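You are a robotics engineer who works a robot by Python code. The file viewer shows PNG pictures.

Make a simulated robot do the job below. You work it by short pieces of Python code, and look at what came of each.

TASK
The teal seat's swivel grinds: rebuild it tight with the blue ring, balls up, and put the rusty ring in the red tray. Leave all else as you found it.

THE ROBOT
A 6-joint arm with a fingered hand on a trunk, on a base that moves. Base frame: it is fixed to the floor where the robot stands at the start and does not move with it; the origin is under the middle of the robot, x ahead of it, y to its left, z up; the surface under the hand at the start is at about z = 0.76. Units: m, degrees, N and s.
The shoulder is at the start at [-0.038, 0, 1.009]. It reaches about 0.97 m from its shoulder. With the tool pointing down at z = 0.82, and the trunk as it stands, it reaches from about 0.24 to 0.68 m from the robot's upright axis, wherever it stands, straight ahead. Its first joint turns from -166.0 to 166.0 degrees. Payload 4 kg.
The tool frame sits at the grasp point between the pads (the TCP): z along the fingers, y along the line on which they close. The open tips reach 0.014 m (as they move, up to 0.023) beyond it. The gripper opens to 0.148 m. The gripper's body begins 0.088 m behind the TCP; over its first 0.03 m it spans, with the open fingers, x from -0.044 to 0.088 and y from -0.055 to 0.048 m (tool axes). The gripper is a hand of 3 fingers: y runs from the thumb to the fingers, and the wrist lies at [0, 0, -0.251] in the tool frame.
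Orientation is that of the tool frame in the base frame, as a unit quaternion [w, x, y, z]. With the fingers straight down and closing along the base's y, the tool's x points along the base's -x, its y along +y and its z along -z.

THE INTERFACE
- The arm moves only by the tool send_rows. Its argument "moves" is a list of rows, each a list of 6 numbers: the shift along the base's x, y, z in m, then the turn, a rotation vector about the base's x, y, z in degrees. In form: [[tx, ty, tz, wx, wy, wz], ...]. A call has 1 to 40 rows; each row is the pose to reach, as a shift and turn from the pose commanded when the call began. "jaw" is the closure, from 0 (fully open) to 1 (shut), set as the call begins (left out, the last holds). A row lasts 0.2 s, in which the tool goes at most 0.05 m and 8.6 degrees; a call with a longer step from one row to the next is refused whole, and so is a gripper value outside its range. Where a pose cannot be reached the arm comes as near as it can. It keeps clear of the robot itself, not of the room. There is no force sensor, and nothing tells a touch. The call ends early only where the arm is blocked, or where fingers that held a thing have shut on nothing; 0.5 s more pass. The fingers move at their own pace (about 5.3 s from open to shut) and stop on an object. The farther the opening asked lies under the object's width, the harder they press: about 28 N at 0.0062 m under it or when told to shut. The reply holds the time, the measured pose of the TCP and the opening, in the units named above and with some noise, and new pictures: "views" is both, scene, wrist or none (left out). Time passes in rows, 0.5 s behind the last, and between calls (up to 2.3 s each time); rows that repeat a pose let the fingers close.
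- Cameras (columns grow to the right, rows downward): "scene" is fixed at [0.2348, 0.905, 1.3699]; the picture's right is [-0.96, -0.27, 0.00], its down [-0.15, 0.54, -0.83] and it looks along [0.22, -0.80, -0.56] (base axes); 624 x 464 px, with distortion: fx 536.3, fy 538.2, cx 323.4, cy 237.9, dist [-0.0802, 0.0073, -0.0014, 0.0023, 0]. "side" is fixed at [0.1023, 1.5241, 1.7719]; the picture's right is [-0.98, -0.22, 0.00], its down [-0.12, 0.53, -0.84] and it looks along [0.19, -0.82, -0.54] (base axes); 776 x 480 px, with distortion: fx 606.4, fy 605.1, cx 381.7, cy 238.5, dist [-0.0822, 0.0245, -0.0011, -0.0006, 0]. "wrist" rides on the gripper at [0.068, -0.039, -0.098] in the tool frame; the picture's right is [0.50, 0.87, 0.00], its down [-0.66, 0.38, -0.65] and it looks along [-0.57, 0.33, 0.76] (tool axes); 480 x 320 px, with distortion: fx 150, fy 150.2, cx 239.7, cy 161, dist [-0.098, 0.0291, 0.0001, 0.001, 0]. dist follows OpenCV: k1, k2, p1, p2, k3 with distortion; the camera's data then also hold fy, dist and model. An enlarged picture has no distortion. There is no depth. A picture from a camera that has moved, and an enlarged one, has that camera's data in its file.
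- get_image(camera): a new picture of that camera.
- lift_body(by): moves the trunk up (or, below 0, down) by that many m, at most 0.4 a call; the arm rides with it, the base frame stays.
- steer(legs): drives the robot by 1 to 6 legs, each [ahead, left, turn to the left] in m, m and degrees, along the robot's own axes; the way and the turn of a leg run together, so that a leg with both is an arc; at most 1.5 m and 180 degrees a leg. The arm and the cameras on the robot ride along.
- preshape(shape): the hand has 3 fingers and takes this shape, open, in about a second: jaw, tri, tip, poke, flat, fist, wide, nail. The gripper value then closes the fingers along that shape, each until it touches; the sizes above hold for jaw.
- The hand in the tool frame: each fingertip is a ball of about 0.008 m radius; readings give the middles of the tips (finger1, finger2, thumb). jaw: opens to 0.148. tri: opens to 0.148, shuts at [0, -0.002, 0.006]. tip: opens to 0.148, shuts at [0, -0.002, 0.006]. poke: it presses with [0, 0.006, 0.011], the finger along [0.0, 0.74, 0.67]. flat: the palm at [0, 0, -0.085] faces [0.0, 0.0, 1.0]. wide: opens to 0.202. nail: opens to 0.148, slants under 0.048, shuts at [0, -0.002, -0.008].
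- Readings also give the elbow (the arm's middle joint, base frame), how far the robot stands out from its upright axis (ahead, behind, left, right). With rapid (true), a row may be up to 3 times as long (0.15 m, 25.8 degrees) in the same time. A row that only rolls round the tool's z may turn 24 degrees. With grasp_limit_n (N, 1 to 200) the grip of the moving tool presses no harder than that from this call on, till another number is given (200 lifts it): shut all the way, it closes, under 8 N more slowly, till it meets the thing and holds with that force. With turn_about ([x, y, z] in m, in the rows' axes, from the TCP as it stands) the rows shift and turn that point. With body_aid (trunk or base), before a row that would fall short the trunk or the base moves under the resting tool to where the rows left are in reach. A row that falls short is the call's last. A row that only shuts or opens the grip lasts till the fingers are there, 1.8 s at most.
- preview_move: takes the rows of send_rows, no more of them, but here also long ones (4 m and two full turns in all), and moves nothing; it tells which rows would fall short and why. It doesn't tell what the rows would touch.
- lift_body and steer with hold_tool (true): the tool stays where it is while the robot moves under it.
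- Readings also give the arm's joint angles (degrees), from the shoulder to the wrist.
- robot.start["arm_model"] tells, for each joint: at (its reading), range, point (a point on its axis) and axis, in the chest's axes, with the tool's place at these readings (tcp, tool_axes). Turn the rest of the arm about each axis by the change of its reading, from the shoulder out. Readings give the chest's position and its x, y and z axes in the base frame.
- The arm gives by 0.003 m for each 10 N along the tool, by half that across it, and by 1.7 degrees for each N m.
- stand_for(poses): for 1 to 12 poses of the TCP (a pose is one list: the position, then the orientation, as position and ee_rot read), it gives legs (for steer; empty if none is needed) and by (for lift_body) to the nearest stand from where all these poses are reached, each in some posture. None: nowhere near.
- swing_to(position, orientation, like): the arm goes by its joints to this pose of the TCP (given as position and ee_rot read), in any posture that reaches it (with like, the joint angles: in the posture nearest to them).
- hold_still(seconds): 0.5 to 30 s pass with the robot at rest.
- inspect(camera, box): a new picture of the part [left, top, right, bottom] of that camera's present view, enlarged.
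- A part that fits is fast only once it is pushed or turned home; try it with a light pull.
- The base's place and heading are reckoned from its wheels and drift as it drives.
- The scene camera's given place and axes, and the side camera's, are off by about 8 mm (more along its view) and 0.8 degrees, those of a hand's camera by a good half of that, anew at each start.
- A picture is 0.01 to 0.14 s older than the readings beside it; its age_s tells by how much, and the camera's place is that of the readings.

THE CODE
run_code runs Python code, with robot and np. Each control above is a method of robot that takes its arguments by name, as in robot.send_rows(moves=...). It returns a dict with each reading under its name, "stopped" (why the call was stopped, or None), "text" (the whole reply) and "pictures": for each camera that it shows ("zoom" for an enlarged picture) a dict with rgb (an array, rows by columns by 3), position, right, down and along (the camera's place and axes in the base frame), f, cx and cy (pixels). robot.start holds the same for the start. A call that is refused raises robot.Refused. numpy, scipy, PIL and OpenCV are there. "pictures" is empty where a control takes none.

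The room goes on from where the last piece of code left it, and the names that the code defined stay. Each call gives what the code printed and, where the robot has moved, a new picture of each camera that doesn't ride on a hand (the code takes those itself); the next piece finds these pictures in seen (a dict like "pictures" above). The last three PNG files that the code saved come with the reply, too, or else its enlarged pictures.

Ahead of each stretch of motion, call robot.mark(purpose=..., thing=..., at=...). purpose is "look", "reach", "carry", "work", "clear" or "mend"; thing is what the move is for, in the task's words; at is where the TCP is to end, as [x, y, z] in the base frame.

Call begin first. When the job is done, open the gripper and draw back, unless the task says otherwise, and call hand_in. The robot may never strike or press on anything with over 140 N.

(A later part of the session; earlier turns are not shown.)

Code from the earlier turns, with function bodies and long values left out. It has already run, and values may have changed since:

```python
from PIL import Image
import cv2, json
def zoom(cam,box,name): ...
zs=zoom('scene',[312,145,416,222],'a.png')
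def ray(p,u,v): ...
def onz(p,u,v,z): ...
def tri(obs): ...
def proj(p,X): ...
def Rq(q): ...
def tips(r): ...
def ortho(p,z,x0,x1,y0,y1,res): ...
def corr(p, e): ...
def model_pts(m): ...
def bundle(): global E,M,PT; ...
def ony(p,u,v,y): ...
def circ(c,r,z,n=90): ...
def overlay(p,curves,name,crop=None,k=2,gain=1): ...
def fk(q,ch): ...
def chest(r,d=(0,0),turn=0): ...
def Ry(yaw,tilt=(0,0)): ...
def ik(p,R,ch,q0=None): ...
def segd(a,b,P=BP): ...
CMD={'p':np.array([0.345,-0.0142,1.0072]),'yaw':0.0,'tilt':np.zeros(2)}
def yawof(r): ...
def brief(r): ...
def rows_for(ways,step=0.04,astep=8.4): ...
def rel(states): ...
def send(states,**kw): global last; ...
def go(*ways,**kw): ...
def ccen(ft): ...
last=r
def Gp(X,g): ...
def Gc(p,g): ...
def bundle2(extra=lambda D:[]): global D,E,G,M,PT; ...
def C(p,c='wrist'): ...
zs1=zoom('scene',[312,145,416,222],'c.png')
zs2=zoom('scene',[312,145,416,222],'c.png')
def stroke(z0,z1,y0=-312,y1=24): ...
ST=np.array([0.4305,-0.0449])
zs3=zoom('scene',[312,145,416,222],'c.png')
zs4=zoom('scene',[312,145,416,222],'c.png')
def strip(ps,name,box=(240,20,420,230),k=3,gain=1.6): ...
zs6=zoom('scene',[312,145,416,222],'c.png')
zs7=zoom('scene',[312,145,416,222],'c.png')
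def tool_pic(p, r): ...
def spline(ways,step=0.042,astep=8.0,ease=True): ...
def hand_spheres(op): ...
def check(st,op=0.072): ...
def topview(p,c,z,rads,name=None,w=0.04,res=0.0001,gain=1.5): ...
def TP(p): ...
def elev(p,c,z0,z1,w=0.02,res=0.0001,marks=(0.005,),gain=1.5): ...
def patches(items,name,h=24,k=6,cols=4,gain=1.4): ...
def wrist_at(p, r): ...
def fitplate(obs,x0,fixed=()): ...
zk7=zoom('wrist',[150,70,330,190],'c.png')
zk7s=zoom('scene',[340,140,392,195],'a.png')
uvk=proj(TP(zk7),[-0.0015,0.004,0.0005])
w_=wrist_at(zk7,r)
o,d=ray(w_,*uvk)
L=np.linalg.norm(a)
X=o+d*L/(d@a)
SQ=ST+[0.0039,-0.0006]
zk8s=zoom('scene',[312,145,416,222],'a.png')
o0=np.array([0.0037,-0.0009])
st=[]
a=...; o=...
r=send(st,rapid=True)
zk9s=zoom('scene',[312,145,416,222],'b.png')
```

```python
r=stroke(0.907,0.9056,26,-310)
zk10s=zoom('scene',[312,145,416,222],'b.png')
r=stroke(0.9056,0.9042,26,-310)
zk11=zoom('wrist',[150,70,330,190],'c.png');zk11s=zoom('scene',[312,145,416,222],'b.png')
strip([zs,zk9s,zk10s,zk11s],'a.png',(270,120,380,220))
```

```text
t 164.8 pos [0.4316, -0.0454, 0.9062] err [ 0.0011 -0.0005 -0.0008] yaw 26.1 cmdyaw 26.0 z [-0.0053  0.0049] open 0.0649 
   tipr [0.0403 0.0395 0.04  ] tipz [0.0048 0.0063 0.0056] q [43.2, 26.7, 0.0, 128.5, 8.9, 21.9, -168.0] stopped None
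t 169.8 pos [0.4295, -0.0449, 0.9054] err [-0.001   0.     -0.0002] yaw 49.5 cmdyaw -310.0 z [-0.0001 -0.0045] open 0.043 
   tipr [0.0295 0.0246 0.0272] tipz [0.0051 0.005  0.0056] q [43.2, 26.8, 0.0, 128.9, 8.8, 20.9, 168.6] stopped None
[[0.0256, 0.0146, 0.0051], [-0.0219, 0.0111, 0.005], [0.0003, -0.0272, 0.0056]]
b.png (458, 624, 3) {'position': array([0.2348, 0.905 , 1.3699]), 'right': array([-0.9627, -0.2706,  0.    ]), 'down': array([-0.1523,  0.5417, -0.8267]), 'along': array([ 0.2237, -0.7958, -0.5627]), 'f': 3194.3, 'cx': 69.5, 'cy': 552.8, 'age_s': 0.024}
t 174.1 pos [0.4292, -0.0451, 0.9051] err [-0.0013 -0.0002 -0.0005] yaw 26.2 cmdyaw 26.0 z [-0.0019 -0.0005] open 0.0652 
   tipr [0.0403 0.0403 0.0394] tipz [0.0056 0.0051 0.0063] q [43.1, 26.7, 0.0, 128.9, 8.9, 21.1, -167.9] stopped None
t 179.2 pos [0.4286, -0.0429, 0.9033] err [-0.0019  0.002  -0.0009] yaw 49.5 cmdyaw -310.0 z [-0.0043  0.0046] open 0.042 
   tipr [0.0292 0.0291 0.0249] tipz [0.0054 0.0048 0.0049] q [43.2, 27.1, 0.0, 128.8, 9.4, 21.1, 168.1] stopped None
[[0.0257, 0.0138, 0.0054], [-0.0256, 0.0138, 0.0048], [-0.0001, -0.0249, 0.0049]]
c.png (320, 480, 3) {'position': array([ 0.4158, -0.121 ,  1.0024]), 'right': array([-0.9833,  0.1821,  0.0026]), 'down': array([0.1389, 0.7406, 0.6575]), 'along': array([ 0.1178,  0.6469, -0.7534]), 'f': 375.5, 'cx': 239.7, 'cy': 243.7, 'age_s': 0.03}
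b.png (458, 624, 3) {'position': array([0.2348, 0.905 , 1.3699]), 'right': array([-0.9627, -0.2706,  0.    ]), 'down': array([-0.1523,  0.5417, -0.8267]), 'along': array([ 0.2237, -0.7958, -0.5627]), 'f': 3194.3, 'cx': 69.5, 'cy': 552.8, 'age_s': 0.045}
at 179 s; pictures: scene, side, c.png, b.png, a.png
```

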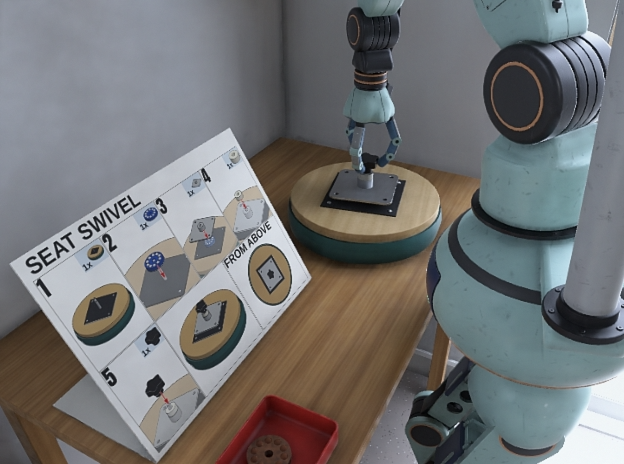

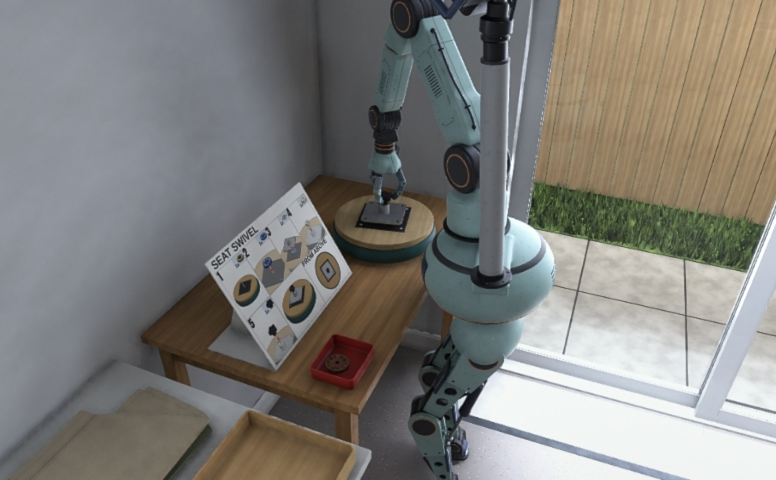

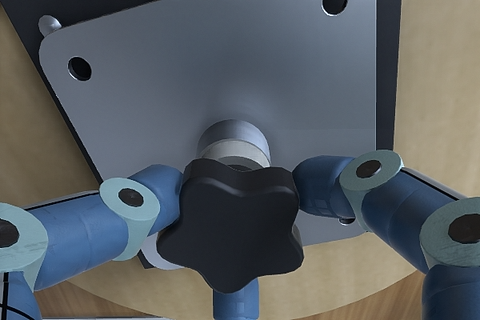

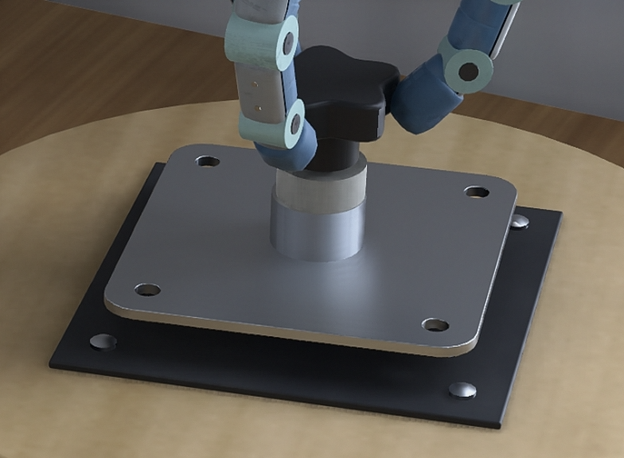

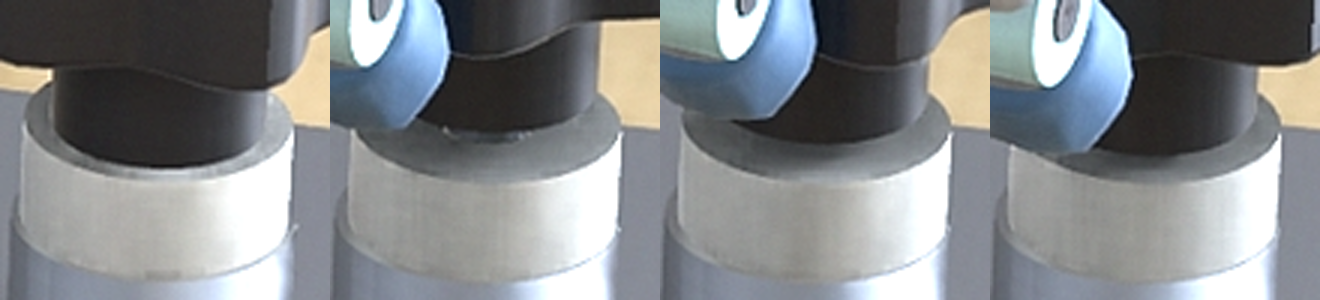

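```python
def neck_v(p):
    g=p['rgb'][150:182,320:332].astype(float).mean((1,2));i0=None
    base=np.median(g[2:8]);dg=np.diff(g)
    i=np.argmax(g>base+22);w=np.clip(dg[max(i-3,0):i+2],0,None);return 150+(w*(np.arange(max(i-3,0),i+2)+0.5)).sum()/w.sum()
print([round(neck_v(p),2) for p in(zs,zs1,zs2,zs3,zs4,zs6)],[0,96,322,658,994,1330])
print([round(neck_v(p),2) for p in(zk8s,zk9s,zk10s,zk11s)])
```

```text
[np.float64(175.92), np.float64(175.2), np.float64(172.87), np.float64(169.09), np.float64(166.7), np.float64(163.18)] [0, 96, 322, 658, 994, 1330]
[np.float64(161.07), np.float64(167.42), np.float64(167.74), np.float64(173.34)]
at 179 s; pictures: none, as the robot has not moved
```

```python
r=stroke(0.9042,0.903,26,-274)
zk12=zoom('wrist',[150,70,330,190],'c.png');zk12s=zoom('scene',[312,145,416,222],'b.png')
strip([zs,zs1,zk11s,zk12s],'a.png',(270,120,380,220))
```

```text
t 183.6 pos [0.4304, -0.0452, 0.9048] err [-0.0001 -0.0003  0.0006] yaw 26.0 cmdyaw 26.0 z [-0.0005  0.0019] open 0.0647 
   tipr [0.0401 0.0403 0.0386] tipz [0.0059 0.0064 0.0053] q [43.3, 27.0, 0.0, 128.6, 9.3, 21.3, -168.2] stopped None
t 188.5 pos [0.4308, -0.0436, 0.9032] err [0.0003 0.0013 0.0002] yaw 85.8 cmdyaw -274.0 z [0. 0.] open 0.0438 
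   tipr [0.026  0.0257 0.029 ] tipz [0.0055 0.0049 0.0052] q [43.0, 27.2, 0.0, 128.8, 9.2, 20.8, 132.3] stopped None
[[0.0237, 0.0108, 0.0055], [-0.0223, 0.0128, 0.0049], [0.0001, -0.029, 0.0052]]
c.png (320, 480, 3) {'position': array([ 0.4678, -0.1141,  1.0012]), 'right': array([-0.8997, -0.4366,  0.0012]), 'down': array([-0.3293,  0.6803,  0.6548]), 'along': array([-0.2867,  0.5887, -0.7558]), 'f': 375.5, 'cx': 239.7, 'cy': 243.7, 'age_s': 0.035}
b.png (458, 624, 3) {'position': array([0.2348, 0.905 , 1.3699]), 'right': array([-0.9627, -0.2706,  0.    ]), 'down': array([-0.1523,  0.5417, -0.8267]), 'along': array([ 0.2237, -0.7958, -0.5627]), 'f': 3194.3, 'cx': 69.5, 'cy': 552.8, 'age_s': 0.016}
at 188 s; pictures: scene, side, c.png, b.png, a.png
```

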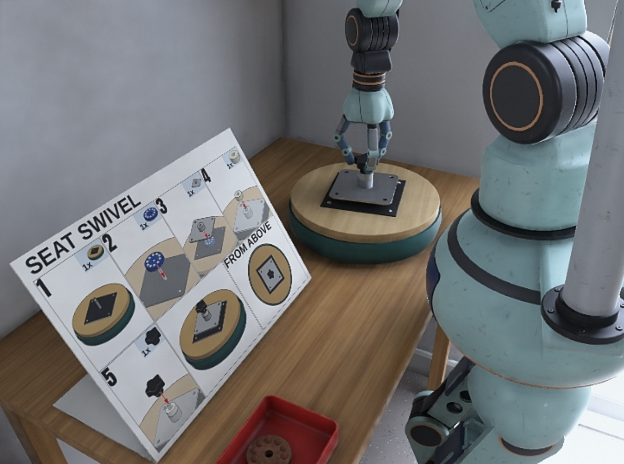

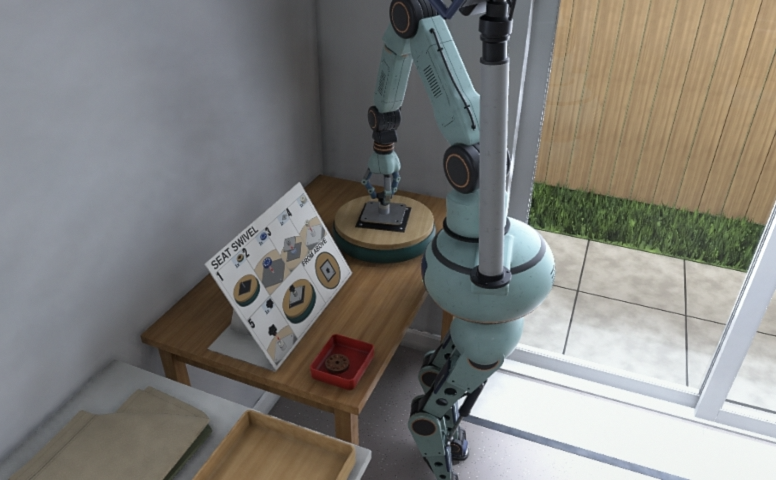

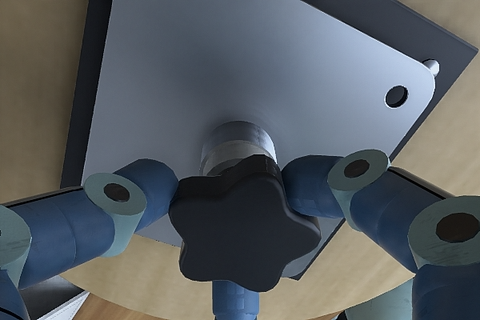

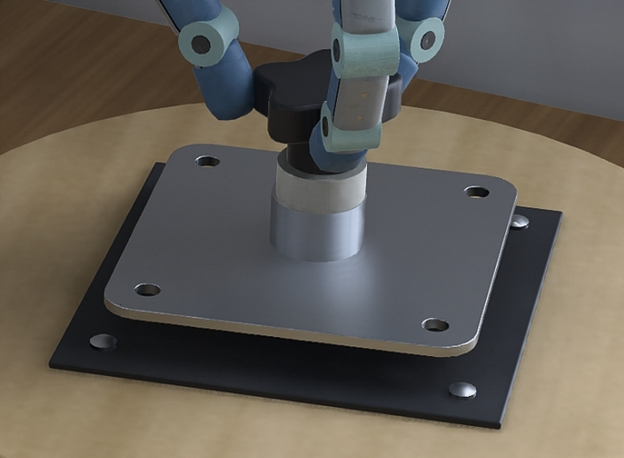

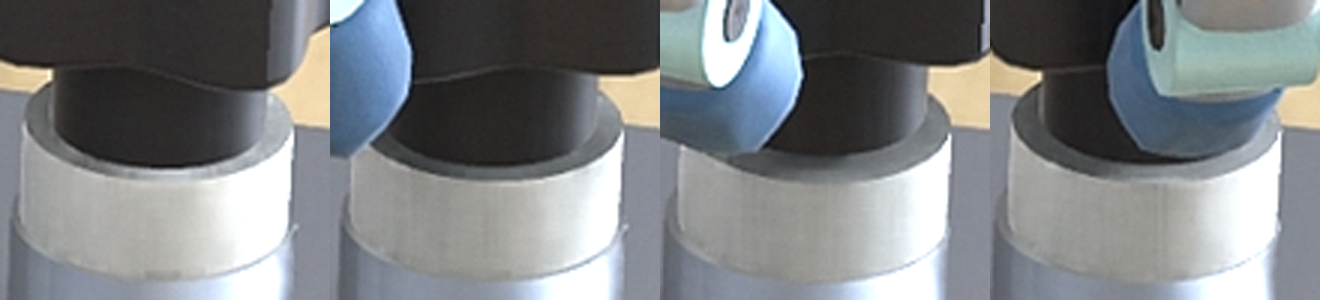

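```python
def track(p,ref,uv,h=16,s=30):
    u,v=uv;t=ref['rgb'][v-h:v+h,u-h:u+h];a=p['rgb'][v-h-s:v+h+s,u-h-s:u+h+s]
    m=cv2.matchTemplate(cv2.resize(a,None,fx=3,fy=3),cv2.resize(t,None,fx=3,fy=3),cv2.TM_CCOEFF_NORMED);_,q,_,l=cv2.minMaxLoc(m);return np.array([u-s+l[0]/3,v-s+l[1]/3])
def turned(p):
    out=[];q=C(p,'scene')
    for z,L in((0.829,((104,342),(462,390))),(0.846,((148,288),(435,325)))):
        a=[onz(q,*uv,z) for uv in L];b=[onz(q,*track(p,zs,uv),z) for uv in L];f=lambda X:np.degrees(np.arctan2(*(X[0]-X[1])[1::-1]))
        out.append(f(b)-f(a))
    return np.array(out)
def status():
    global zcur
    zcur=robot.inspect(camera='scene',box=[312,145,416,222])['pictures']['zoom'];t=turned(zcur);lag=(yawof(last)-CMD['yaw']+180)%360-180
    print('   seat, plate turned',t.round(1),'lag %.1f'%lag,last['fingertips']);return t,lag
go(dict(n=1),dict(p=[*ST,0.903],yaw=-82,astep=22.5),jaw=0.57,rapid=True)
go(dict(n=1),dict(p=[*ST,0.9026],yaw=-178,astep=16),jaw=1.0,grasp_limit_n=24,rapid=True)
t,lag=status()
while CMD['yaw']>-295 and abs(t[0])<1 and lag<1.2 and abs(t[1])<5 and not last['stopped']:
    go(dict(yaw=CMD['yaw']-16,n=2));t,lag=status()
    if last['opening']>0.0455:break
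zk13=zoom('wrist',[150,70,330,190],'c.png');Image.fromarray(zcur['rgb']).save('b.png')
strip([zs,zs1,zk12s,zcur],'a.png',(270,120,380,220))
```

```text
t 191.6 pos [0.4308, -0.0456, 0.9024] err [ 0.0003 -0.0007 -0.0006] yaw -81.7 cmdyaw -82.0 z [0.0039 0.0045] open 0.0634 
   tipr [0.0399 0.0402 0.0406] tipz [0.0055 0.0066 0.0061] q [43.5, 27.2, 0.0, 128.8, 10.4, 20.8, -61.7] stopped None
t 195.0 pos [0.4317, -0.0458, 0.9034] err [ 0.0012 -0.0009  0.0008] yaw -177.9 cmdyaw -178.0 z [0. 0.] open 0.0395 
   tipr [0.0295 0.0244 0.0279] tipz [0.0056 0.0048 0.0063] q [43.2, 27.3, 0.0, 128.9, 9.8, 20.6, 35.4] stopped None
   seat, plate turned [0. 1.] lag 0.1 [[0.0254, 0.0151, 0.0056], [-0.0212, 0.012, 0.0048], [-0.0004, -0.0279, 0.0063]]
t 196.1 pos [0.4318, -0.046, 0.9037] err [ 0.0013 -0.0011  0.0011] yaw 166.1 cmdyaw -194.0 z [ 0.0017 -0.0022] open 0.0392 
   tipr [0.0287 0.0257 0.0279] tipz [0.0064 0.0063 0.0063] q [43.2, 27.2, 0.0, 129.0, 9.6, 20.3, 51.6] stopped None
   seat, plate turned [0. 1.] lag 0.1 [[0.0244, 0.0151, 0.0064], [-0.0225, 0.0124, 0.0063], [-0.0004, -0.0279, 0.0063]]
t 197.1 pos [0.4309, -0.0455, 0.9026] err [ 0.0004 -0.0006  0.    ] yaw 149.8 cmdyaw -210.0 z [ 0.0019 -0.0005] open 0.0391 
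   tipr [0.0287 0.0257 0.0279] tipz [0.0064 0.0063 0.0063] q [43.2, 27.3, 0.0, 128.8, 9.6, 20.5, 67.6] stopped None
   seat, plate turned [0. 1.] lag -0.2 [[0.0244, 0.0151, 0.0064], [-0.0225, 0.0124, 0.0063], [-0.0004, -0.0279, 0.0063]]
t 197.8 pos [0.4306, -0.0457, 0.9027] err [ 0.0001 -0.0008  0.0001] yaw 134.1 cmdyaw -226.0 z [ 0.0018 -0.0008] open 0.0391 
   tipr [0.0287 0.0257 0.0279] tipz [0.0064 0.0063 0.0063] q [43.3, 27.2, 0.0, 128.9, 9.6, 20.5, 83.4] stopped None
   seat, plate turned [0. 1.] lag 0.1 [[0.0244, 0.0151, 0.0064], [-0.0225, 0.0124, 0.0063], [-0.0004, -0.0279, 0.0063]]
t 198.5 pos [0.431, -0.0463, 0.902] err [ 0.0005 -0.0014 -0.0006] yaw 118.2 cmdyaw -242.0 z [ 0.0007 -0.0027] open 0.0391 
   tipr [0.0293 0.0239 0.0279] tipz [0.0059 0.0061 0.0063] q [43.3, 27.2, 0.0, 128.9, 9.6, 20.5, 99.1] stopped None
   seat, plate turned [0. 1.] lag 0.2 [[0.0258, 0.0139, 0.0059], [-0.0208, 0.0118, 0.0061], [-0.0004, -0.0279, 0.0063]]
t 199.2 pos [0.4309, -0.0462, 0.9019] err [ 0.0004 -0.0013 -0.0007] yaw 102.2 cmdyaw -258.0 z [ 0. -0.] open 0.039 
   tipr [0.0293 0.025  0.0279] tipz [0.0059 0.006  0.0063] q [43.3, 27.3, 0.0, 128.8, 9.4, 20.7, 115.4] stopped None
   seat, plate turned [0.  0.7] lag 0.2 [[0.0258, 0.0139, 0.0059], [-0.0212, 0.0132, 0.006], [-0.0004, -0.0279, 0.0063]]
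t 199.9 pos [0.4285, -0.0456, 0.9017] err [-0.002  -0.0007 -0.0009] yaw 86.5 cmdyaw -274.0 z [-0.0014  0.0015] open 0.039 
   tipr [0.0299 0.0254 0.0279] tipz [0.0063 0.005  0.0063] q [43.3, 27.3, 0.0, 128.8, 9.2, 20.7, 131.3] stopped None
   seat, plate turned [0.  0.7] lag 0.5 [[0.0267, 0.0134, 0.0063], [-0.0213, 0.0139, 0.005], [-0.0004, -0.0279, 0.0063]]
t 200.7 pos [0.428, -0.0458, 0.902] err [-0.0025 -0.0009 -0.0006] yaw 70.2 cmdyaw -290.0 z [-0.0033 -0.0023] open 0.0387 
   tipr [0.0281 0.0244 0.0245] tipz [0.0047 0.0054 0.0052] q [43.3, 27.3, 0.0, 129.0, 8.7, 20.5, 148.0] stopped None
   seat, plate turned [0.  0.7] lag 0.2 [[0.0263, 0.0098, 0.0047], [-0.0194, 0.0148, 0.0054], [0.0005, -0.0245, 0.0052]]
t 201.5 pos [0.4277, -0.0453, 0.902] err [-0.0028 -0.0004 -0.0006] yaw 55.2 cmdyaw -306.0 z [-0.0053 -0.0028] open 0.0388 
   tipr [0.0281 0.0244 0.0245] tipz [0.0047 0.0054 0.0052] q [43.2, 27.3, 0.0, 129.0, 8.4, 20.6, 163.6] stopped None
   seat, plate turned [0.  0.7] lag 1.2 [[0.0263, 0.0098, 0.0047], [-0.0194, 0.0148, 0.0054], [0.0005, -0.0245, 0.0052]]
c.png (320, 480, 3) {'position': array([ 0.4223, -0.1241,  0.9998]), 'right': array([-0.9962,  0.0874,  0.0042]), 'down': array([0.0691, 0.7551, 0.652 ]), 'along': array([ 0.0538,  0.6497, -0.7582]), 'f': 375.5, 'cx': 239.7, 'cy': 243.7, 'age_s': 0.041}
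at 201 s; pictures: scene, side, c.png, b.png, a.png
```

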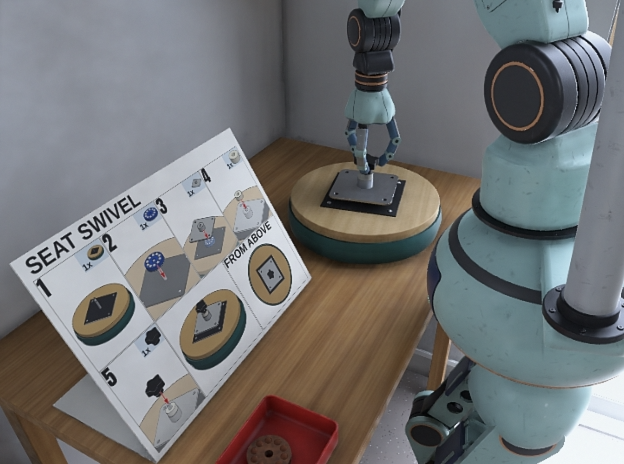

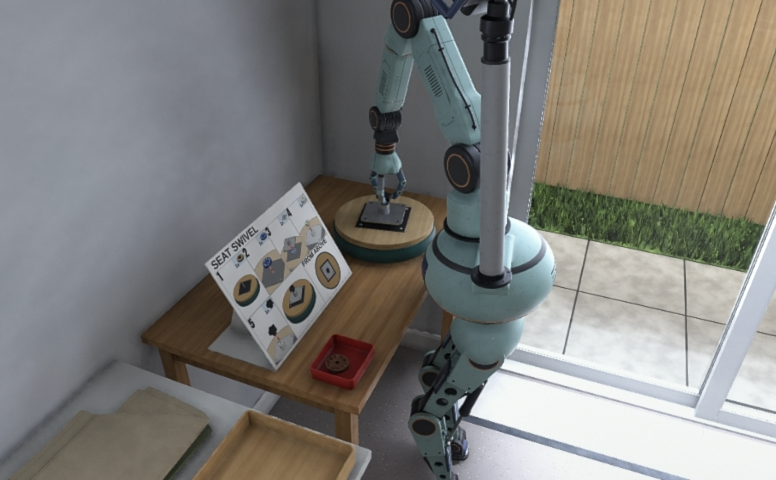

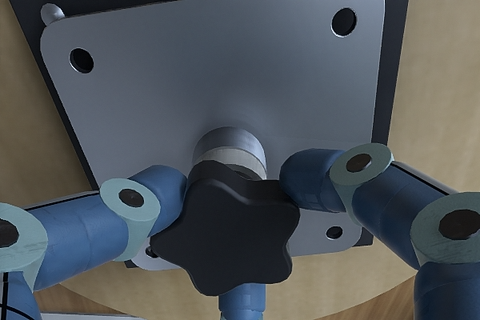

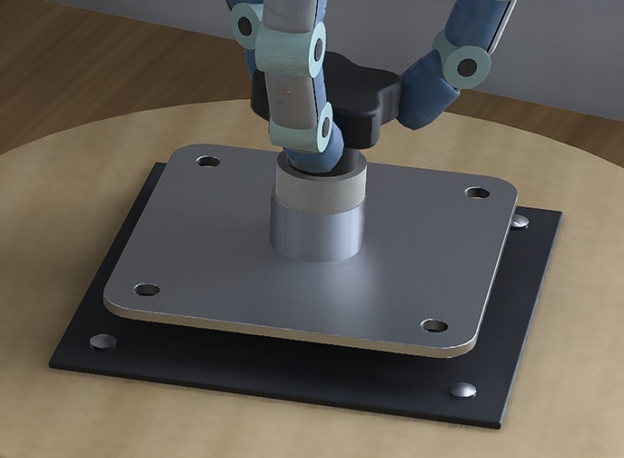

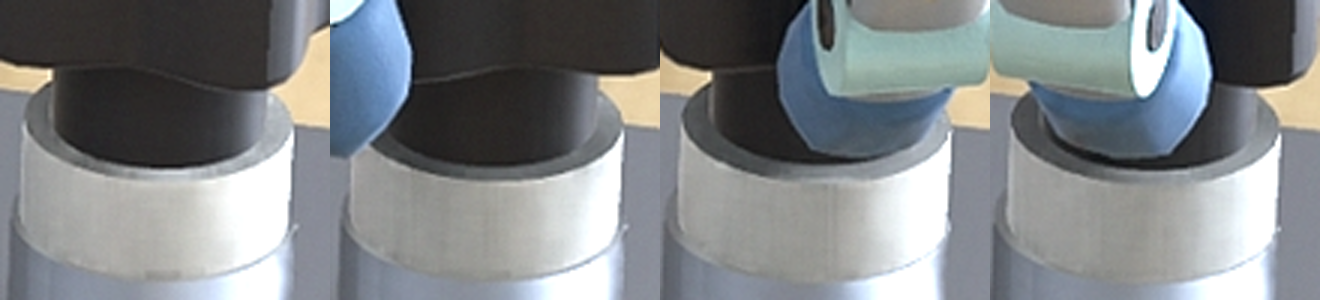

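```python
zk13s=zcur
Image.fromarray(np.hstack([topview(C(p),ST,0.9035,[0.0256],w=0.035,res=0.00012,gain=2.2) for p in(zk12,zk13)])).save('a.png')
zk13d=zoom('side',[352,172,417,212],'b.png')
```

```text
b.png (481, 776, 3) {'position': array([0.1023, 1.5241, 1.7719]), 'right': array([-0.9751, -0.2219,  0.    ]), 'down': array([-0.1201,  0.5277, -0.8409]), 'along': array([ 0.1866, -0.82  , -0.5412]), 'f': 7231.1, 'cx': 354.0, 'cy': 796.7, 'age_s': 0.031}
at 201 s; pictures: a.png, b.png
```

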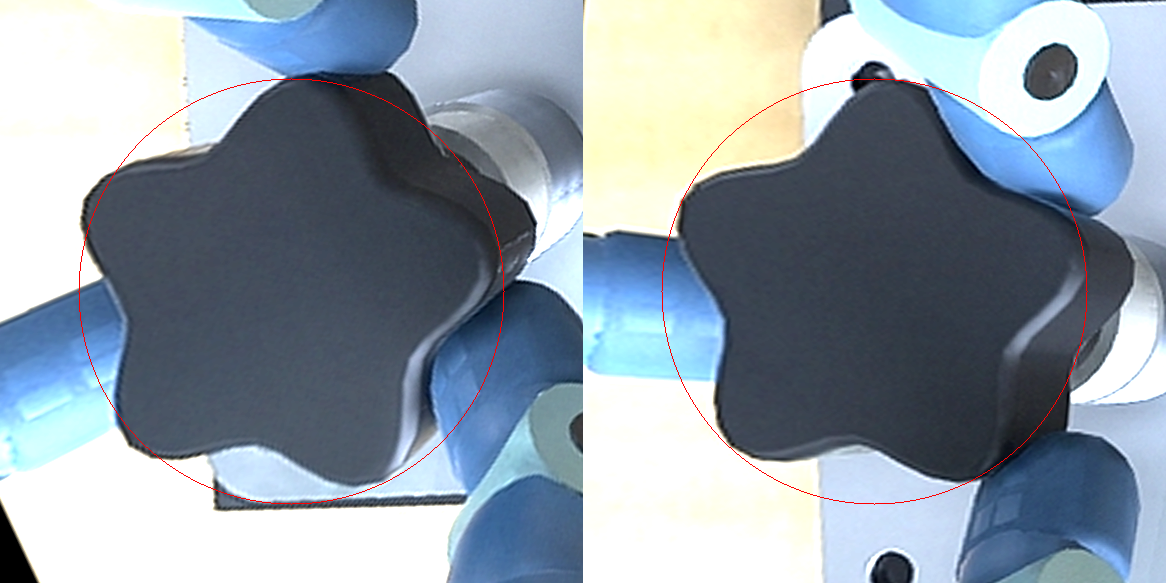

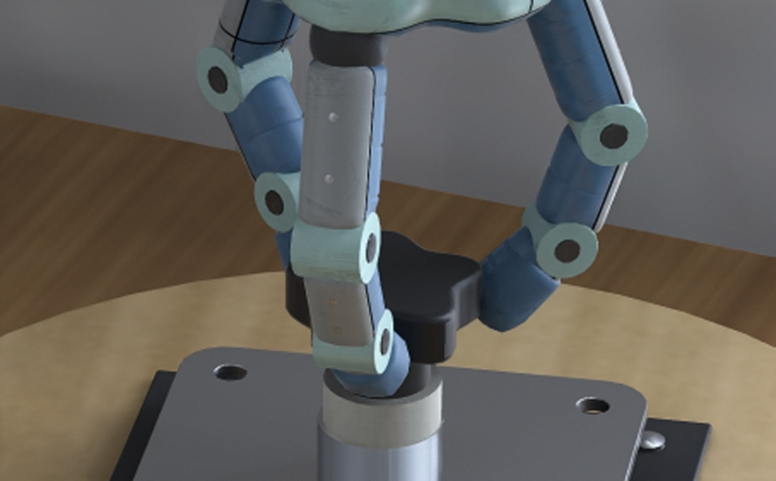

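```python
def knob_phase(p,z=0.9035):
    # fit the star's top outline to the picture's edges
    q=C(p);g=cv2.GaussianBlur(np.log(p['rgb'].astype('f4').mean(2)+8),(0,0),1.0)
    th=np.radians(np.arange(0,360,3));best=(-1,)
    far=np.cos(th-np.arctan2(*(ST-q['position'][:2])[::-1]))>-0.2;th=th[far]
    for ph in np.arange(-36,36,1.0):
        rr=0.0192+0.0064*((1+np.cos(5*(th-np.radians(ph))))/2)**0.9
        for dx in np.arange(-0.002,0.0021,0.0005):
            for dy in np.arange(-0.002,0.0021,0.0005):
                v=[]
                for e in(-0.0007,0.0007):
                    uv=proj(q,np.stack([ST[0]+dx+(rr+e)*np.cos(th),ST[1]+dy+(rr+e)*np.sin(th),np.full(len(th),z)],1)).astype('f4')
                    v.append(cv2.remap(g,uv[0][None],uv[1][None],cv2.INTER_LINEAR)[0])
                s=np.minimum(v[1]-v[0],0.5).mean()
                if s>best[0]:best=(s,ph,dx,dy)
    return np.round(best,4)
print(knob_phase(zk12),knob_phase(zk13))
go(dict(n=1),dict(p=[*ST,0.9028],yaw=-216,astep=22.5),jaw=0.57,rapid=True)
wz=lambda:robot.inspect(camera='wrist',box=[150,70,330,190])['pictures']['zoom']
W=[wz()];print('phase',knob_phase(W[-1]))
go(dict(n=2),dict(p=[*ST,0.902],yaw=-240,n=4),jaw=1.0,grasp_limit_n=200)
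t,lag=status();W.append(wz());print('phase',knob_phase(W[-1]))
Image.fromarray(np.hstack([w['rgb'] for w in W])).save('a.png');Image.fromarray(zcur['rgb']).save('b.png')
```

```text
[ 0.4639 -8.      0.0005  0.001 ] [ 0.4338 -7.      0.     -0.001 ]
t 203.8 pos [0.4302, -0.0449, 0.9038] err [-0.0003  0.      0.001 ] yaw 144.1 cmdyaw -216.0 z [-0.0025 -0.0013] open 0.0635 
   tipr [0.0403 0.0402 0.0396] tipz [0.0063 0.005  0.0061] q [43.2, 27.0, 0.0, 128.9, 8.9, 20.9, 74.0] stopped None
phase [ 0.4236 -6.     -0.0005  0.0005]
t 207.2 pos [0.4308, -0.0444, 0.9024] err [0.0003 0.0005 0.0004] yaw 120.8 cmdyaw -240.0 z [-0.0027 -0.0008] open 0.0403 
   tipr [0.0276 0.025  0.0232] tipz [0.0038 0.0051 0.0027] q [43.1, 27.2, 0.0, 128.7, 8.8, 20.8, 97.6] stopped None
   seat, plate turned [-0.   0.7] lag 0.8 [[0.0268, 0.0065, 0.0038], [-0.0171, 0.0182, 0.0051], [0.0009, -0.0232, 0.0027]]
phase [ 0.4004 -8.      0.0005 -0.0005]
at 207 s; pictures: scene, side, a.png, b.png
```

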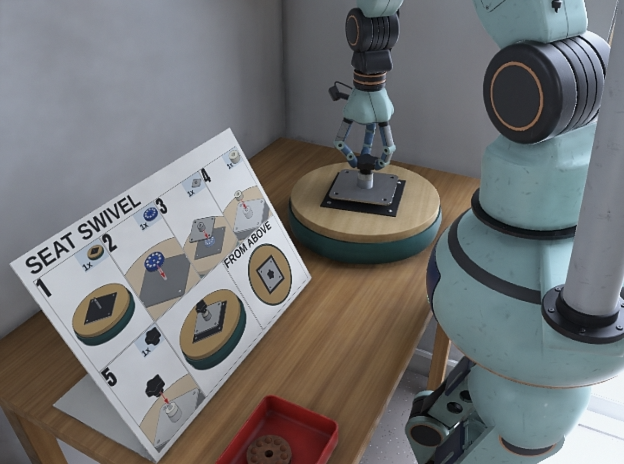

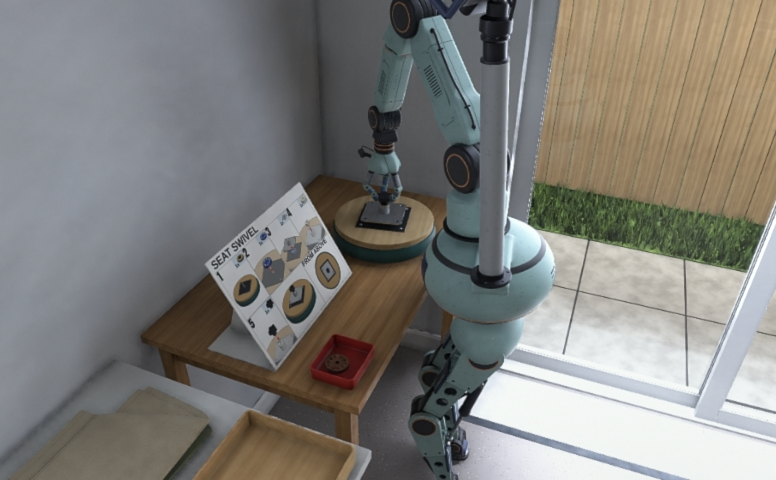

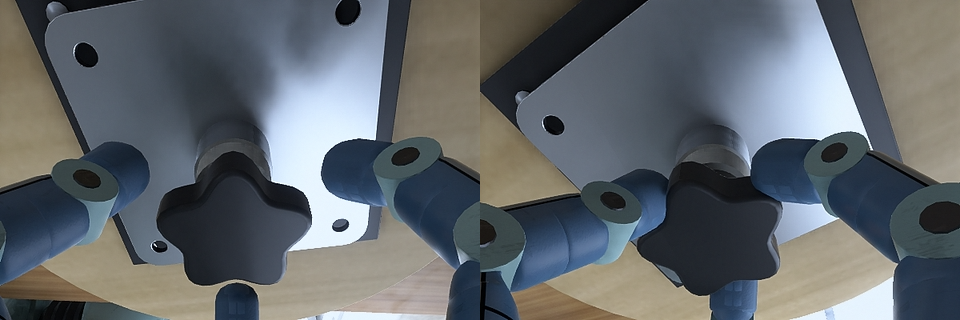

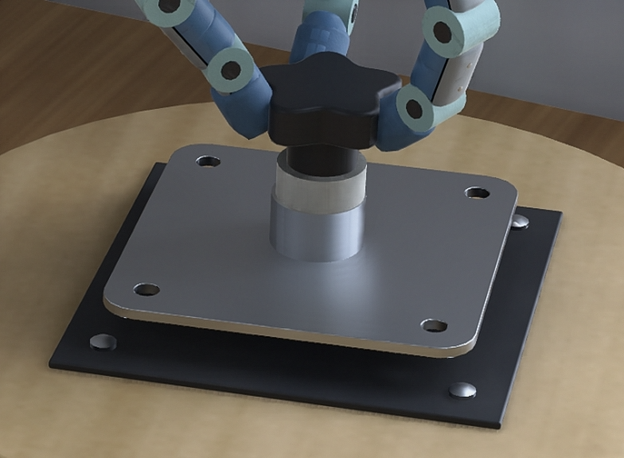

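```python
go(dict(yaw=-252,n=2));t,lag=status();W.append(wz());print('phase',knob_phase(W[-1]))
Image.fromarray(np.hstack([w['rgb'] for w in W[-2:]])).save('a.png');Image.fromarray(zcur['rgb']).save('b.png')
```

```text
t 208.1 pos [0.4304, -0.0449, 0.9024] err [-0.0001  0.      0.0004] yaw 109.4 cmdyaw -252.0 z [-0.0035 -0.0049] open 0.0403 
   tipr [0.0276 0.0244 0.0244] tipz [0.0038 0.0053 0.003 ] q [43.1, 27.3, 0.0, 128.7, 8.7, 20.8, 109.0] stopped None
   seat, plate turned [-0.   0.6] lag 1.4 [[0.0268, 0.0065, 0.0038], [-0.0184, 0.016, 0.0053], [-0.0005, -0.0244, 0.003]]
phase [  0.4189 -18.       0.0005   0.0015]
at 208 s; pictures: scene, side, a.png, b.png
```

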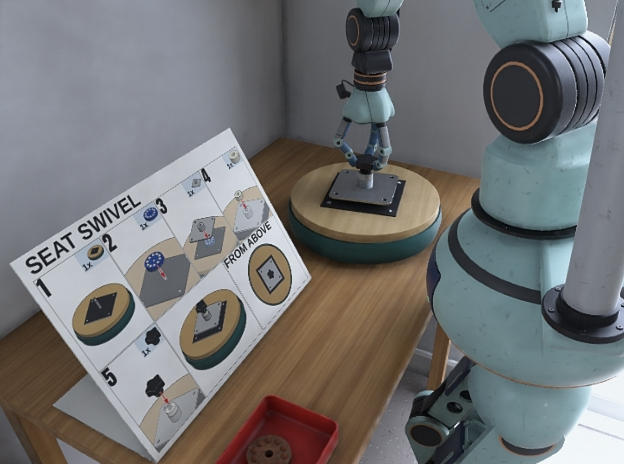

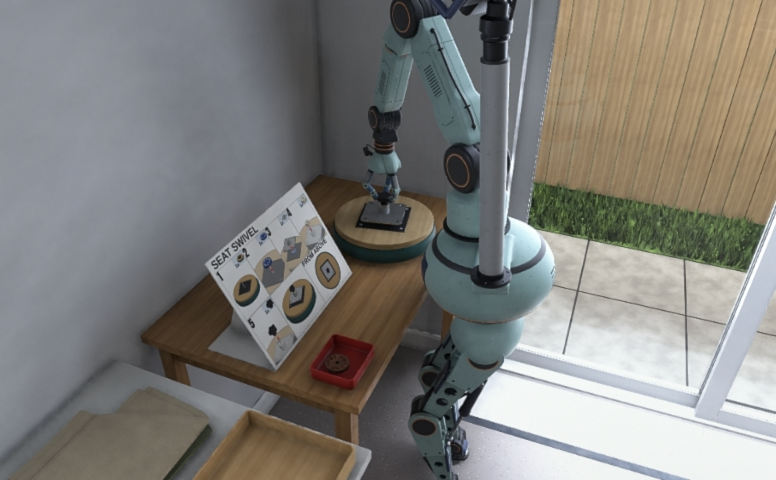

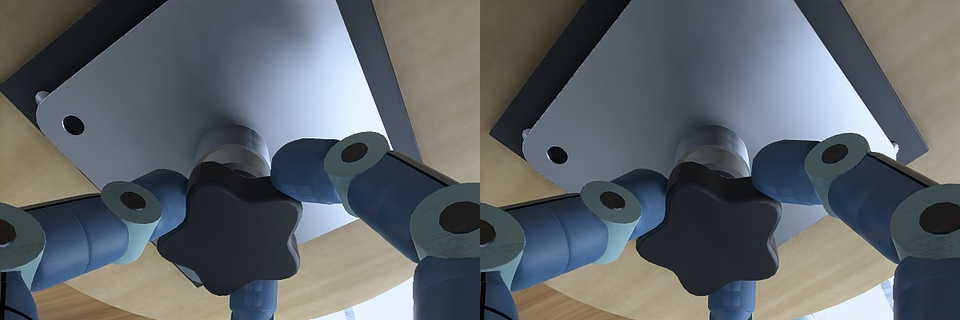

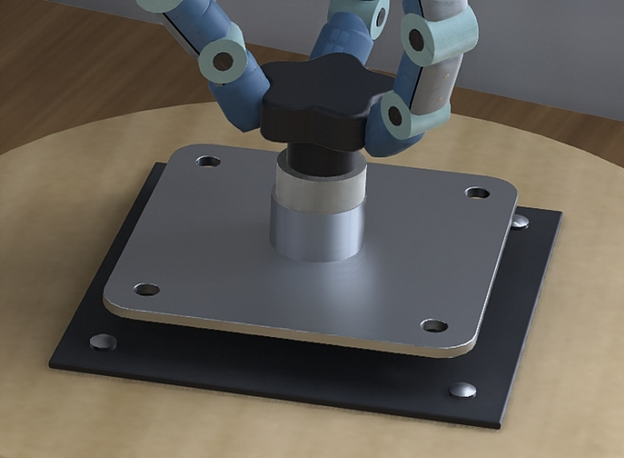

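```python
go(dict(yaw=-266,n=2));t,lag=status();W.append(wz());print('phase',knob_phase(W[-1]))
Image.fromarray(np.hstack([w['rgb'] for w in W[-2:]])).save('a.png');Image.fromarray(zcur['rgb']).save('b.png')
```

```text
t 208.9 pos [0.4301, -0.0467, 0.9023] err [-0.0004 -0.0018  0.0003] yaw 95.8 cmdyaw -266.0 z [-0.0071  0.0011] open 0.0409 
   tipr [0.0276 0.0244 0.0244] tipz [0.0038 0.0051 0.003 ] q [43.2, 27.3, 0.0, 128.6, 8.4, 21.0, 123.0] stopped None
   seat, plate turned [-0.   0.6] lag 1.8 [[0.0268, 0.0065, 0.0038], [-0.017, 0.0175, 0.0051], [-0.0005, -0.0244, 0.003]]
phase [  0.4332 -30.       0.001    0.0005]
at 209 s; pictures: scene, side, a.png, b.png
```

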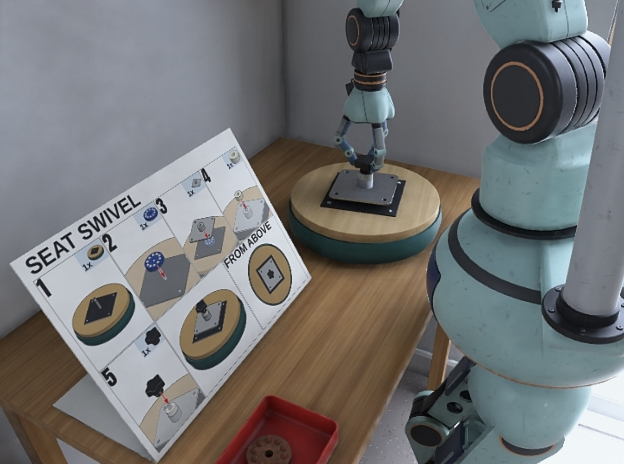

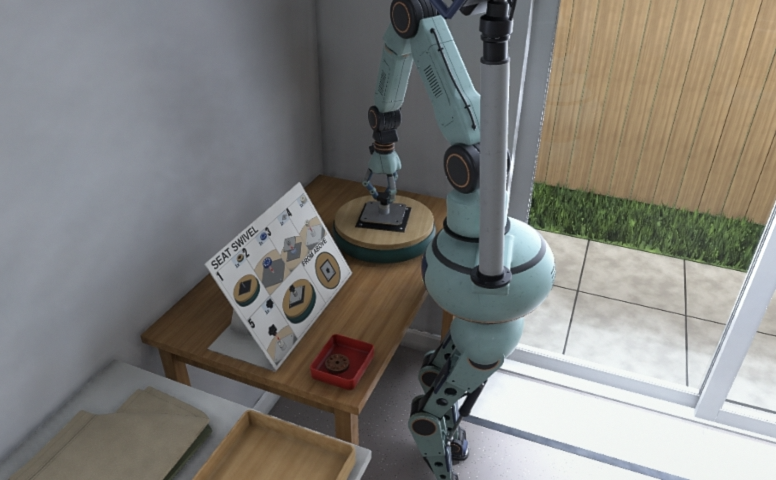

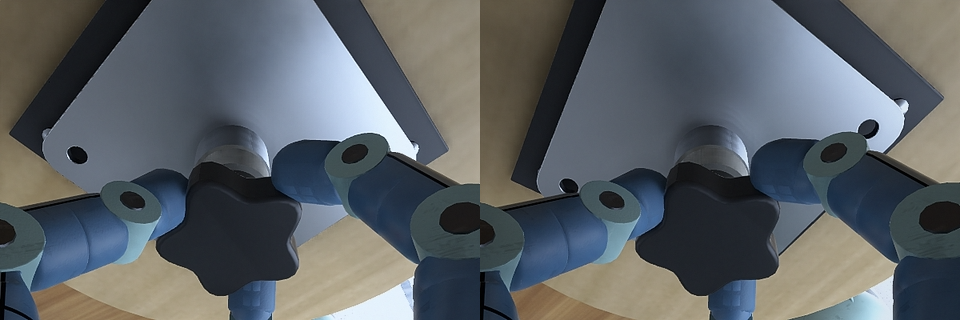

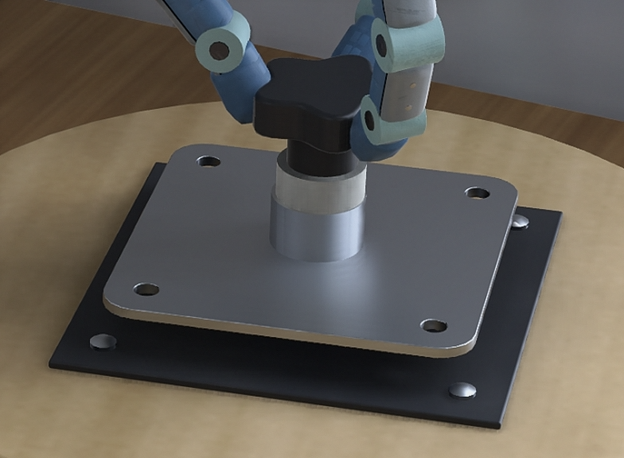

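```python
robot.mark(purpose='clear',thing='swivel knob',at=[0.42,-0.045,1.03])
go(dict(n=1),dict(p=[*ST,0.925],n=2),dict(p=[0.42,-0.045,1.03],n=4),jaw=0.0)
zf1=zoom('scene',[312,145,416,222],'a.png');print(turned(zf1),neck_v(zf1),neck_v(zs))
Image.fromarray(np.hstack([zs['rgb'],zf1['rgb']])).save('a.png')
zf2=zoom('side',[260,190,490,420],'b.png')
zf3=zoom('wrist',[165,30,315,130],'c.png');print(knob_phase(zf3))
```

```text
t 212.6 pos [0.4193, -0.0445, 1.0298] err [-0.0007  0.0005 -0.0002] yaw 93.8 cmdyaw -266.0 z [-0.0027 -0.0029] open 0.1471 
   tipr [0.0818 0.0814 0.0813] tipz [0.0055 0.0059 0.0067] q [45.4, 9.3, 0.0, 126.8, 4.9, 40.6, 126.8] stopped None
a.png (458, 624, 3) {'position': array([0.2348, 0.905 , 1.3699]), 'right': array([-0.9627, -0.2706,  0.    ]), 'down': array([-0.1523,  0.5417, -0.8267]), 'along': array([ 0.2237, -0.7958, -0.5627]), 'f': 3194.3, 'cx': 69.5, 'cy': 552.8, 'age_s': 0.043}
[-0.0129  0.5536] 176.0077841203944 175.92435959400677
b.png (481, 776, 3) {'position': array([0.1023, 1.5241, 1.7719]), 'right': array([-0.9751, -0.2219,  0.    ]), 'down': array([-0.1201,  0.5277, -0.8409]), 'along': array([ 0.1866, -0.82  , -0.5412]), 'f': 1253.1, 'cx': 401.8, 'cy': 100.6, 'age_s': 0.019}
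c.png (320, 480, 3) {'position': array([ 0.4663, -0.1105,  1.1266]), 'right': array([-0.8296, -0.5583,  0.0034]), 'down': array([-0.4212,  0.63  ,  0.6525]), 'along': array([-0.3664,  0.5399, -0.7578]), 'f': 433.8, 'cx': 239.7, 'cy': 409.8, 'age_s': 0.029}
[  0.449 -31.      0.002  -0.001]
at 213 s; pictures: scene, side, a.png, b.png, c.png
```

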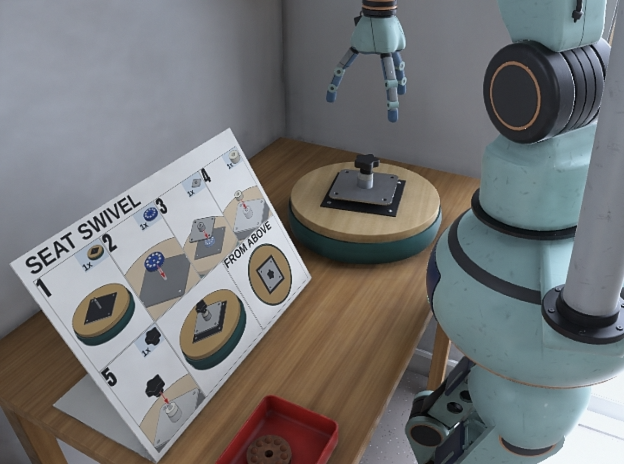

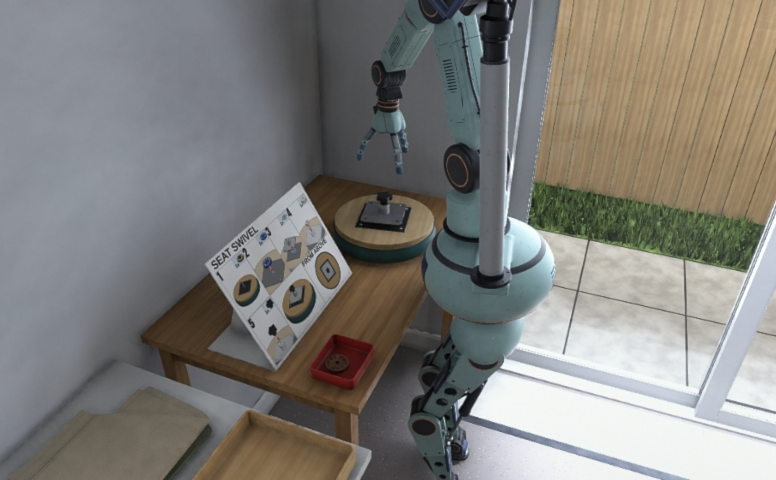

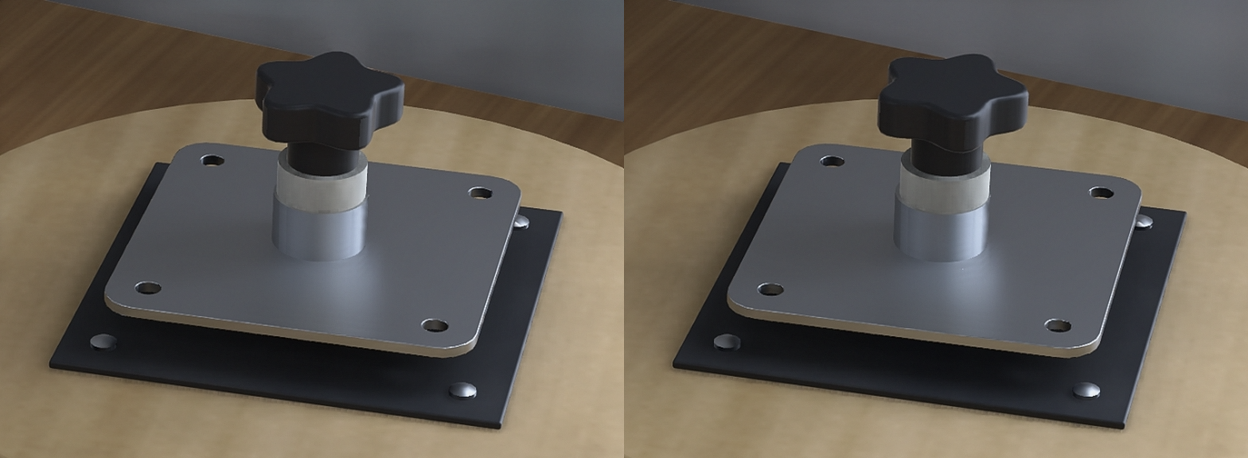

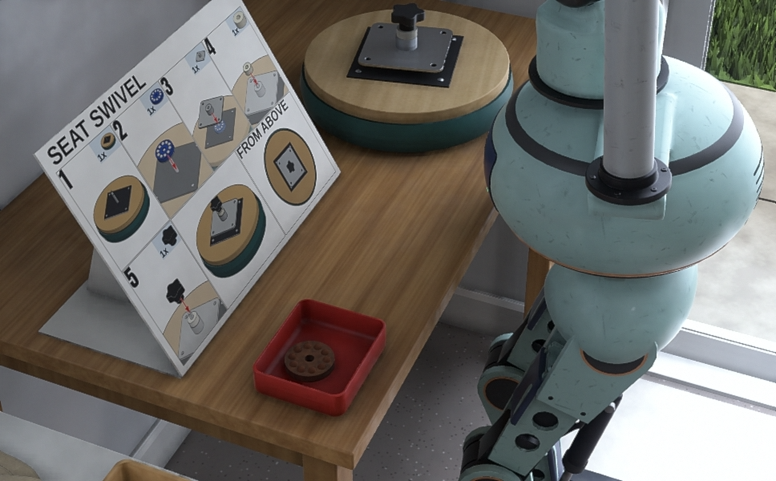

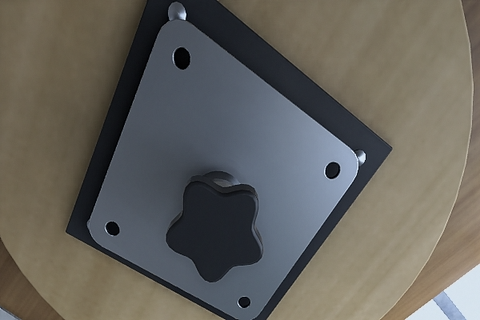

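Request:
hand_in()

```text
Handed in.
```

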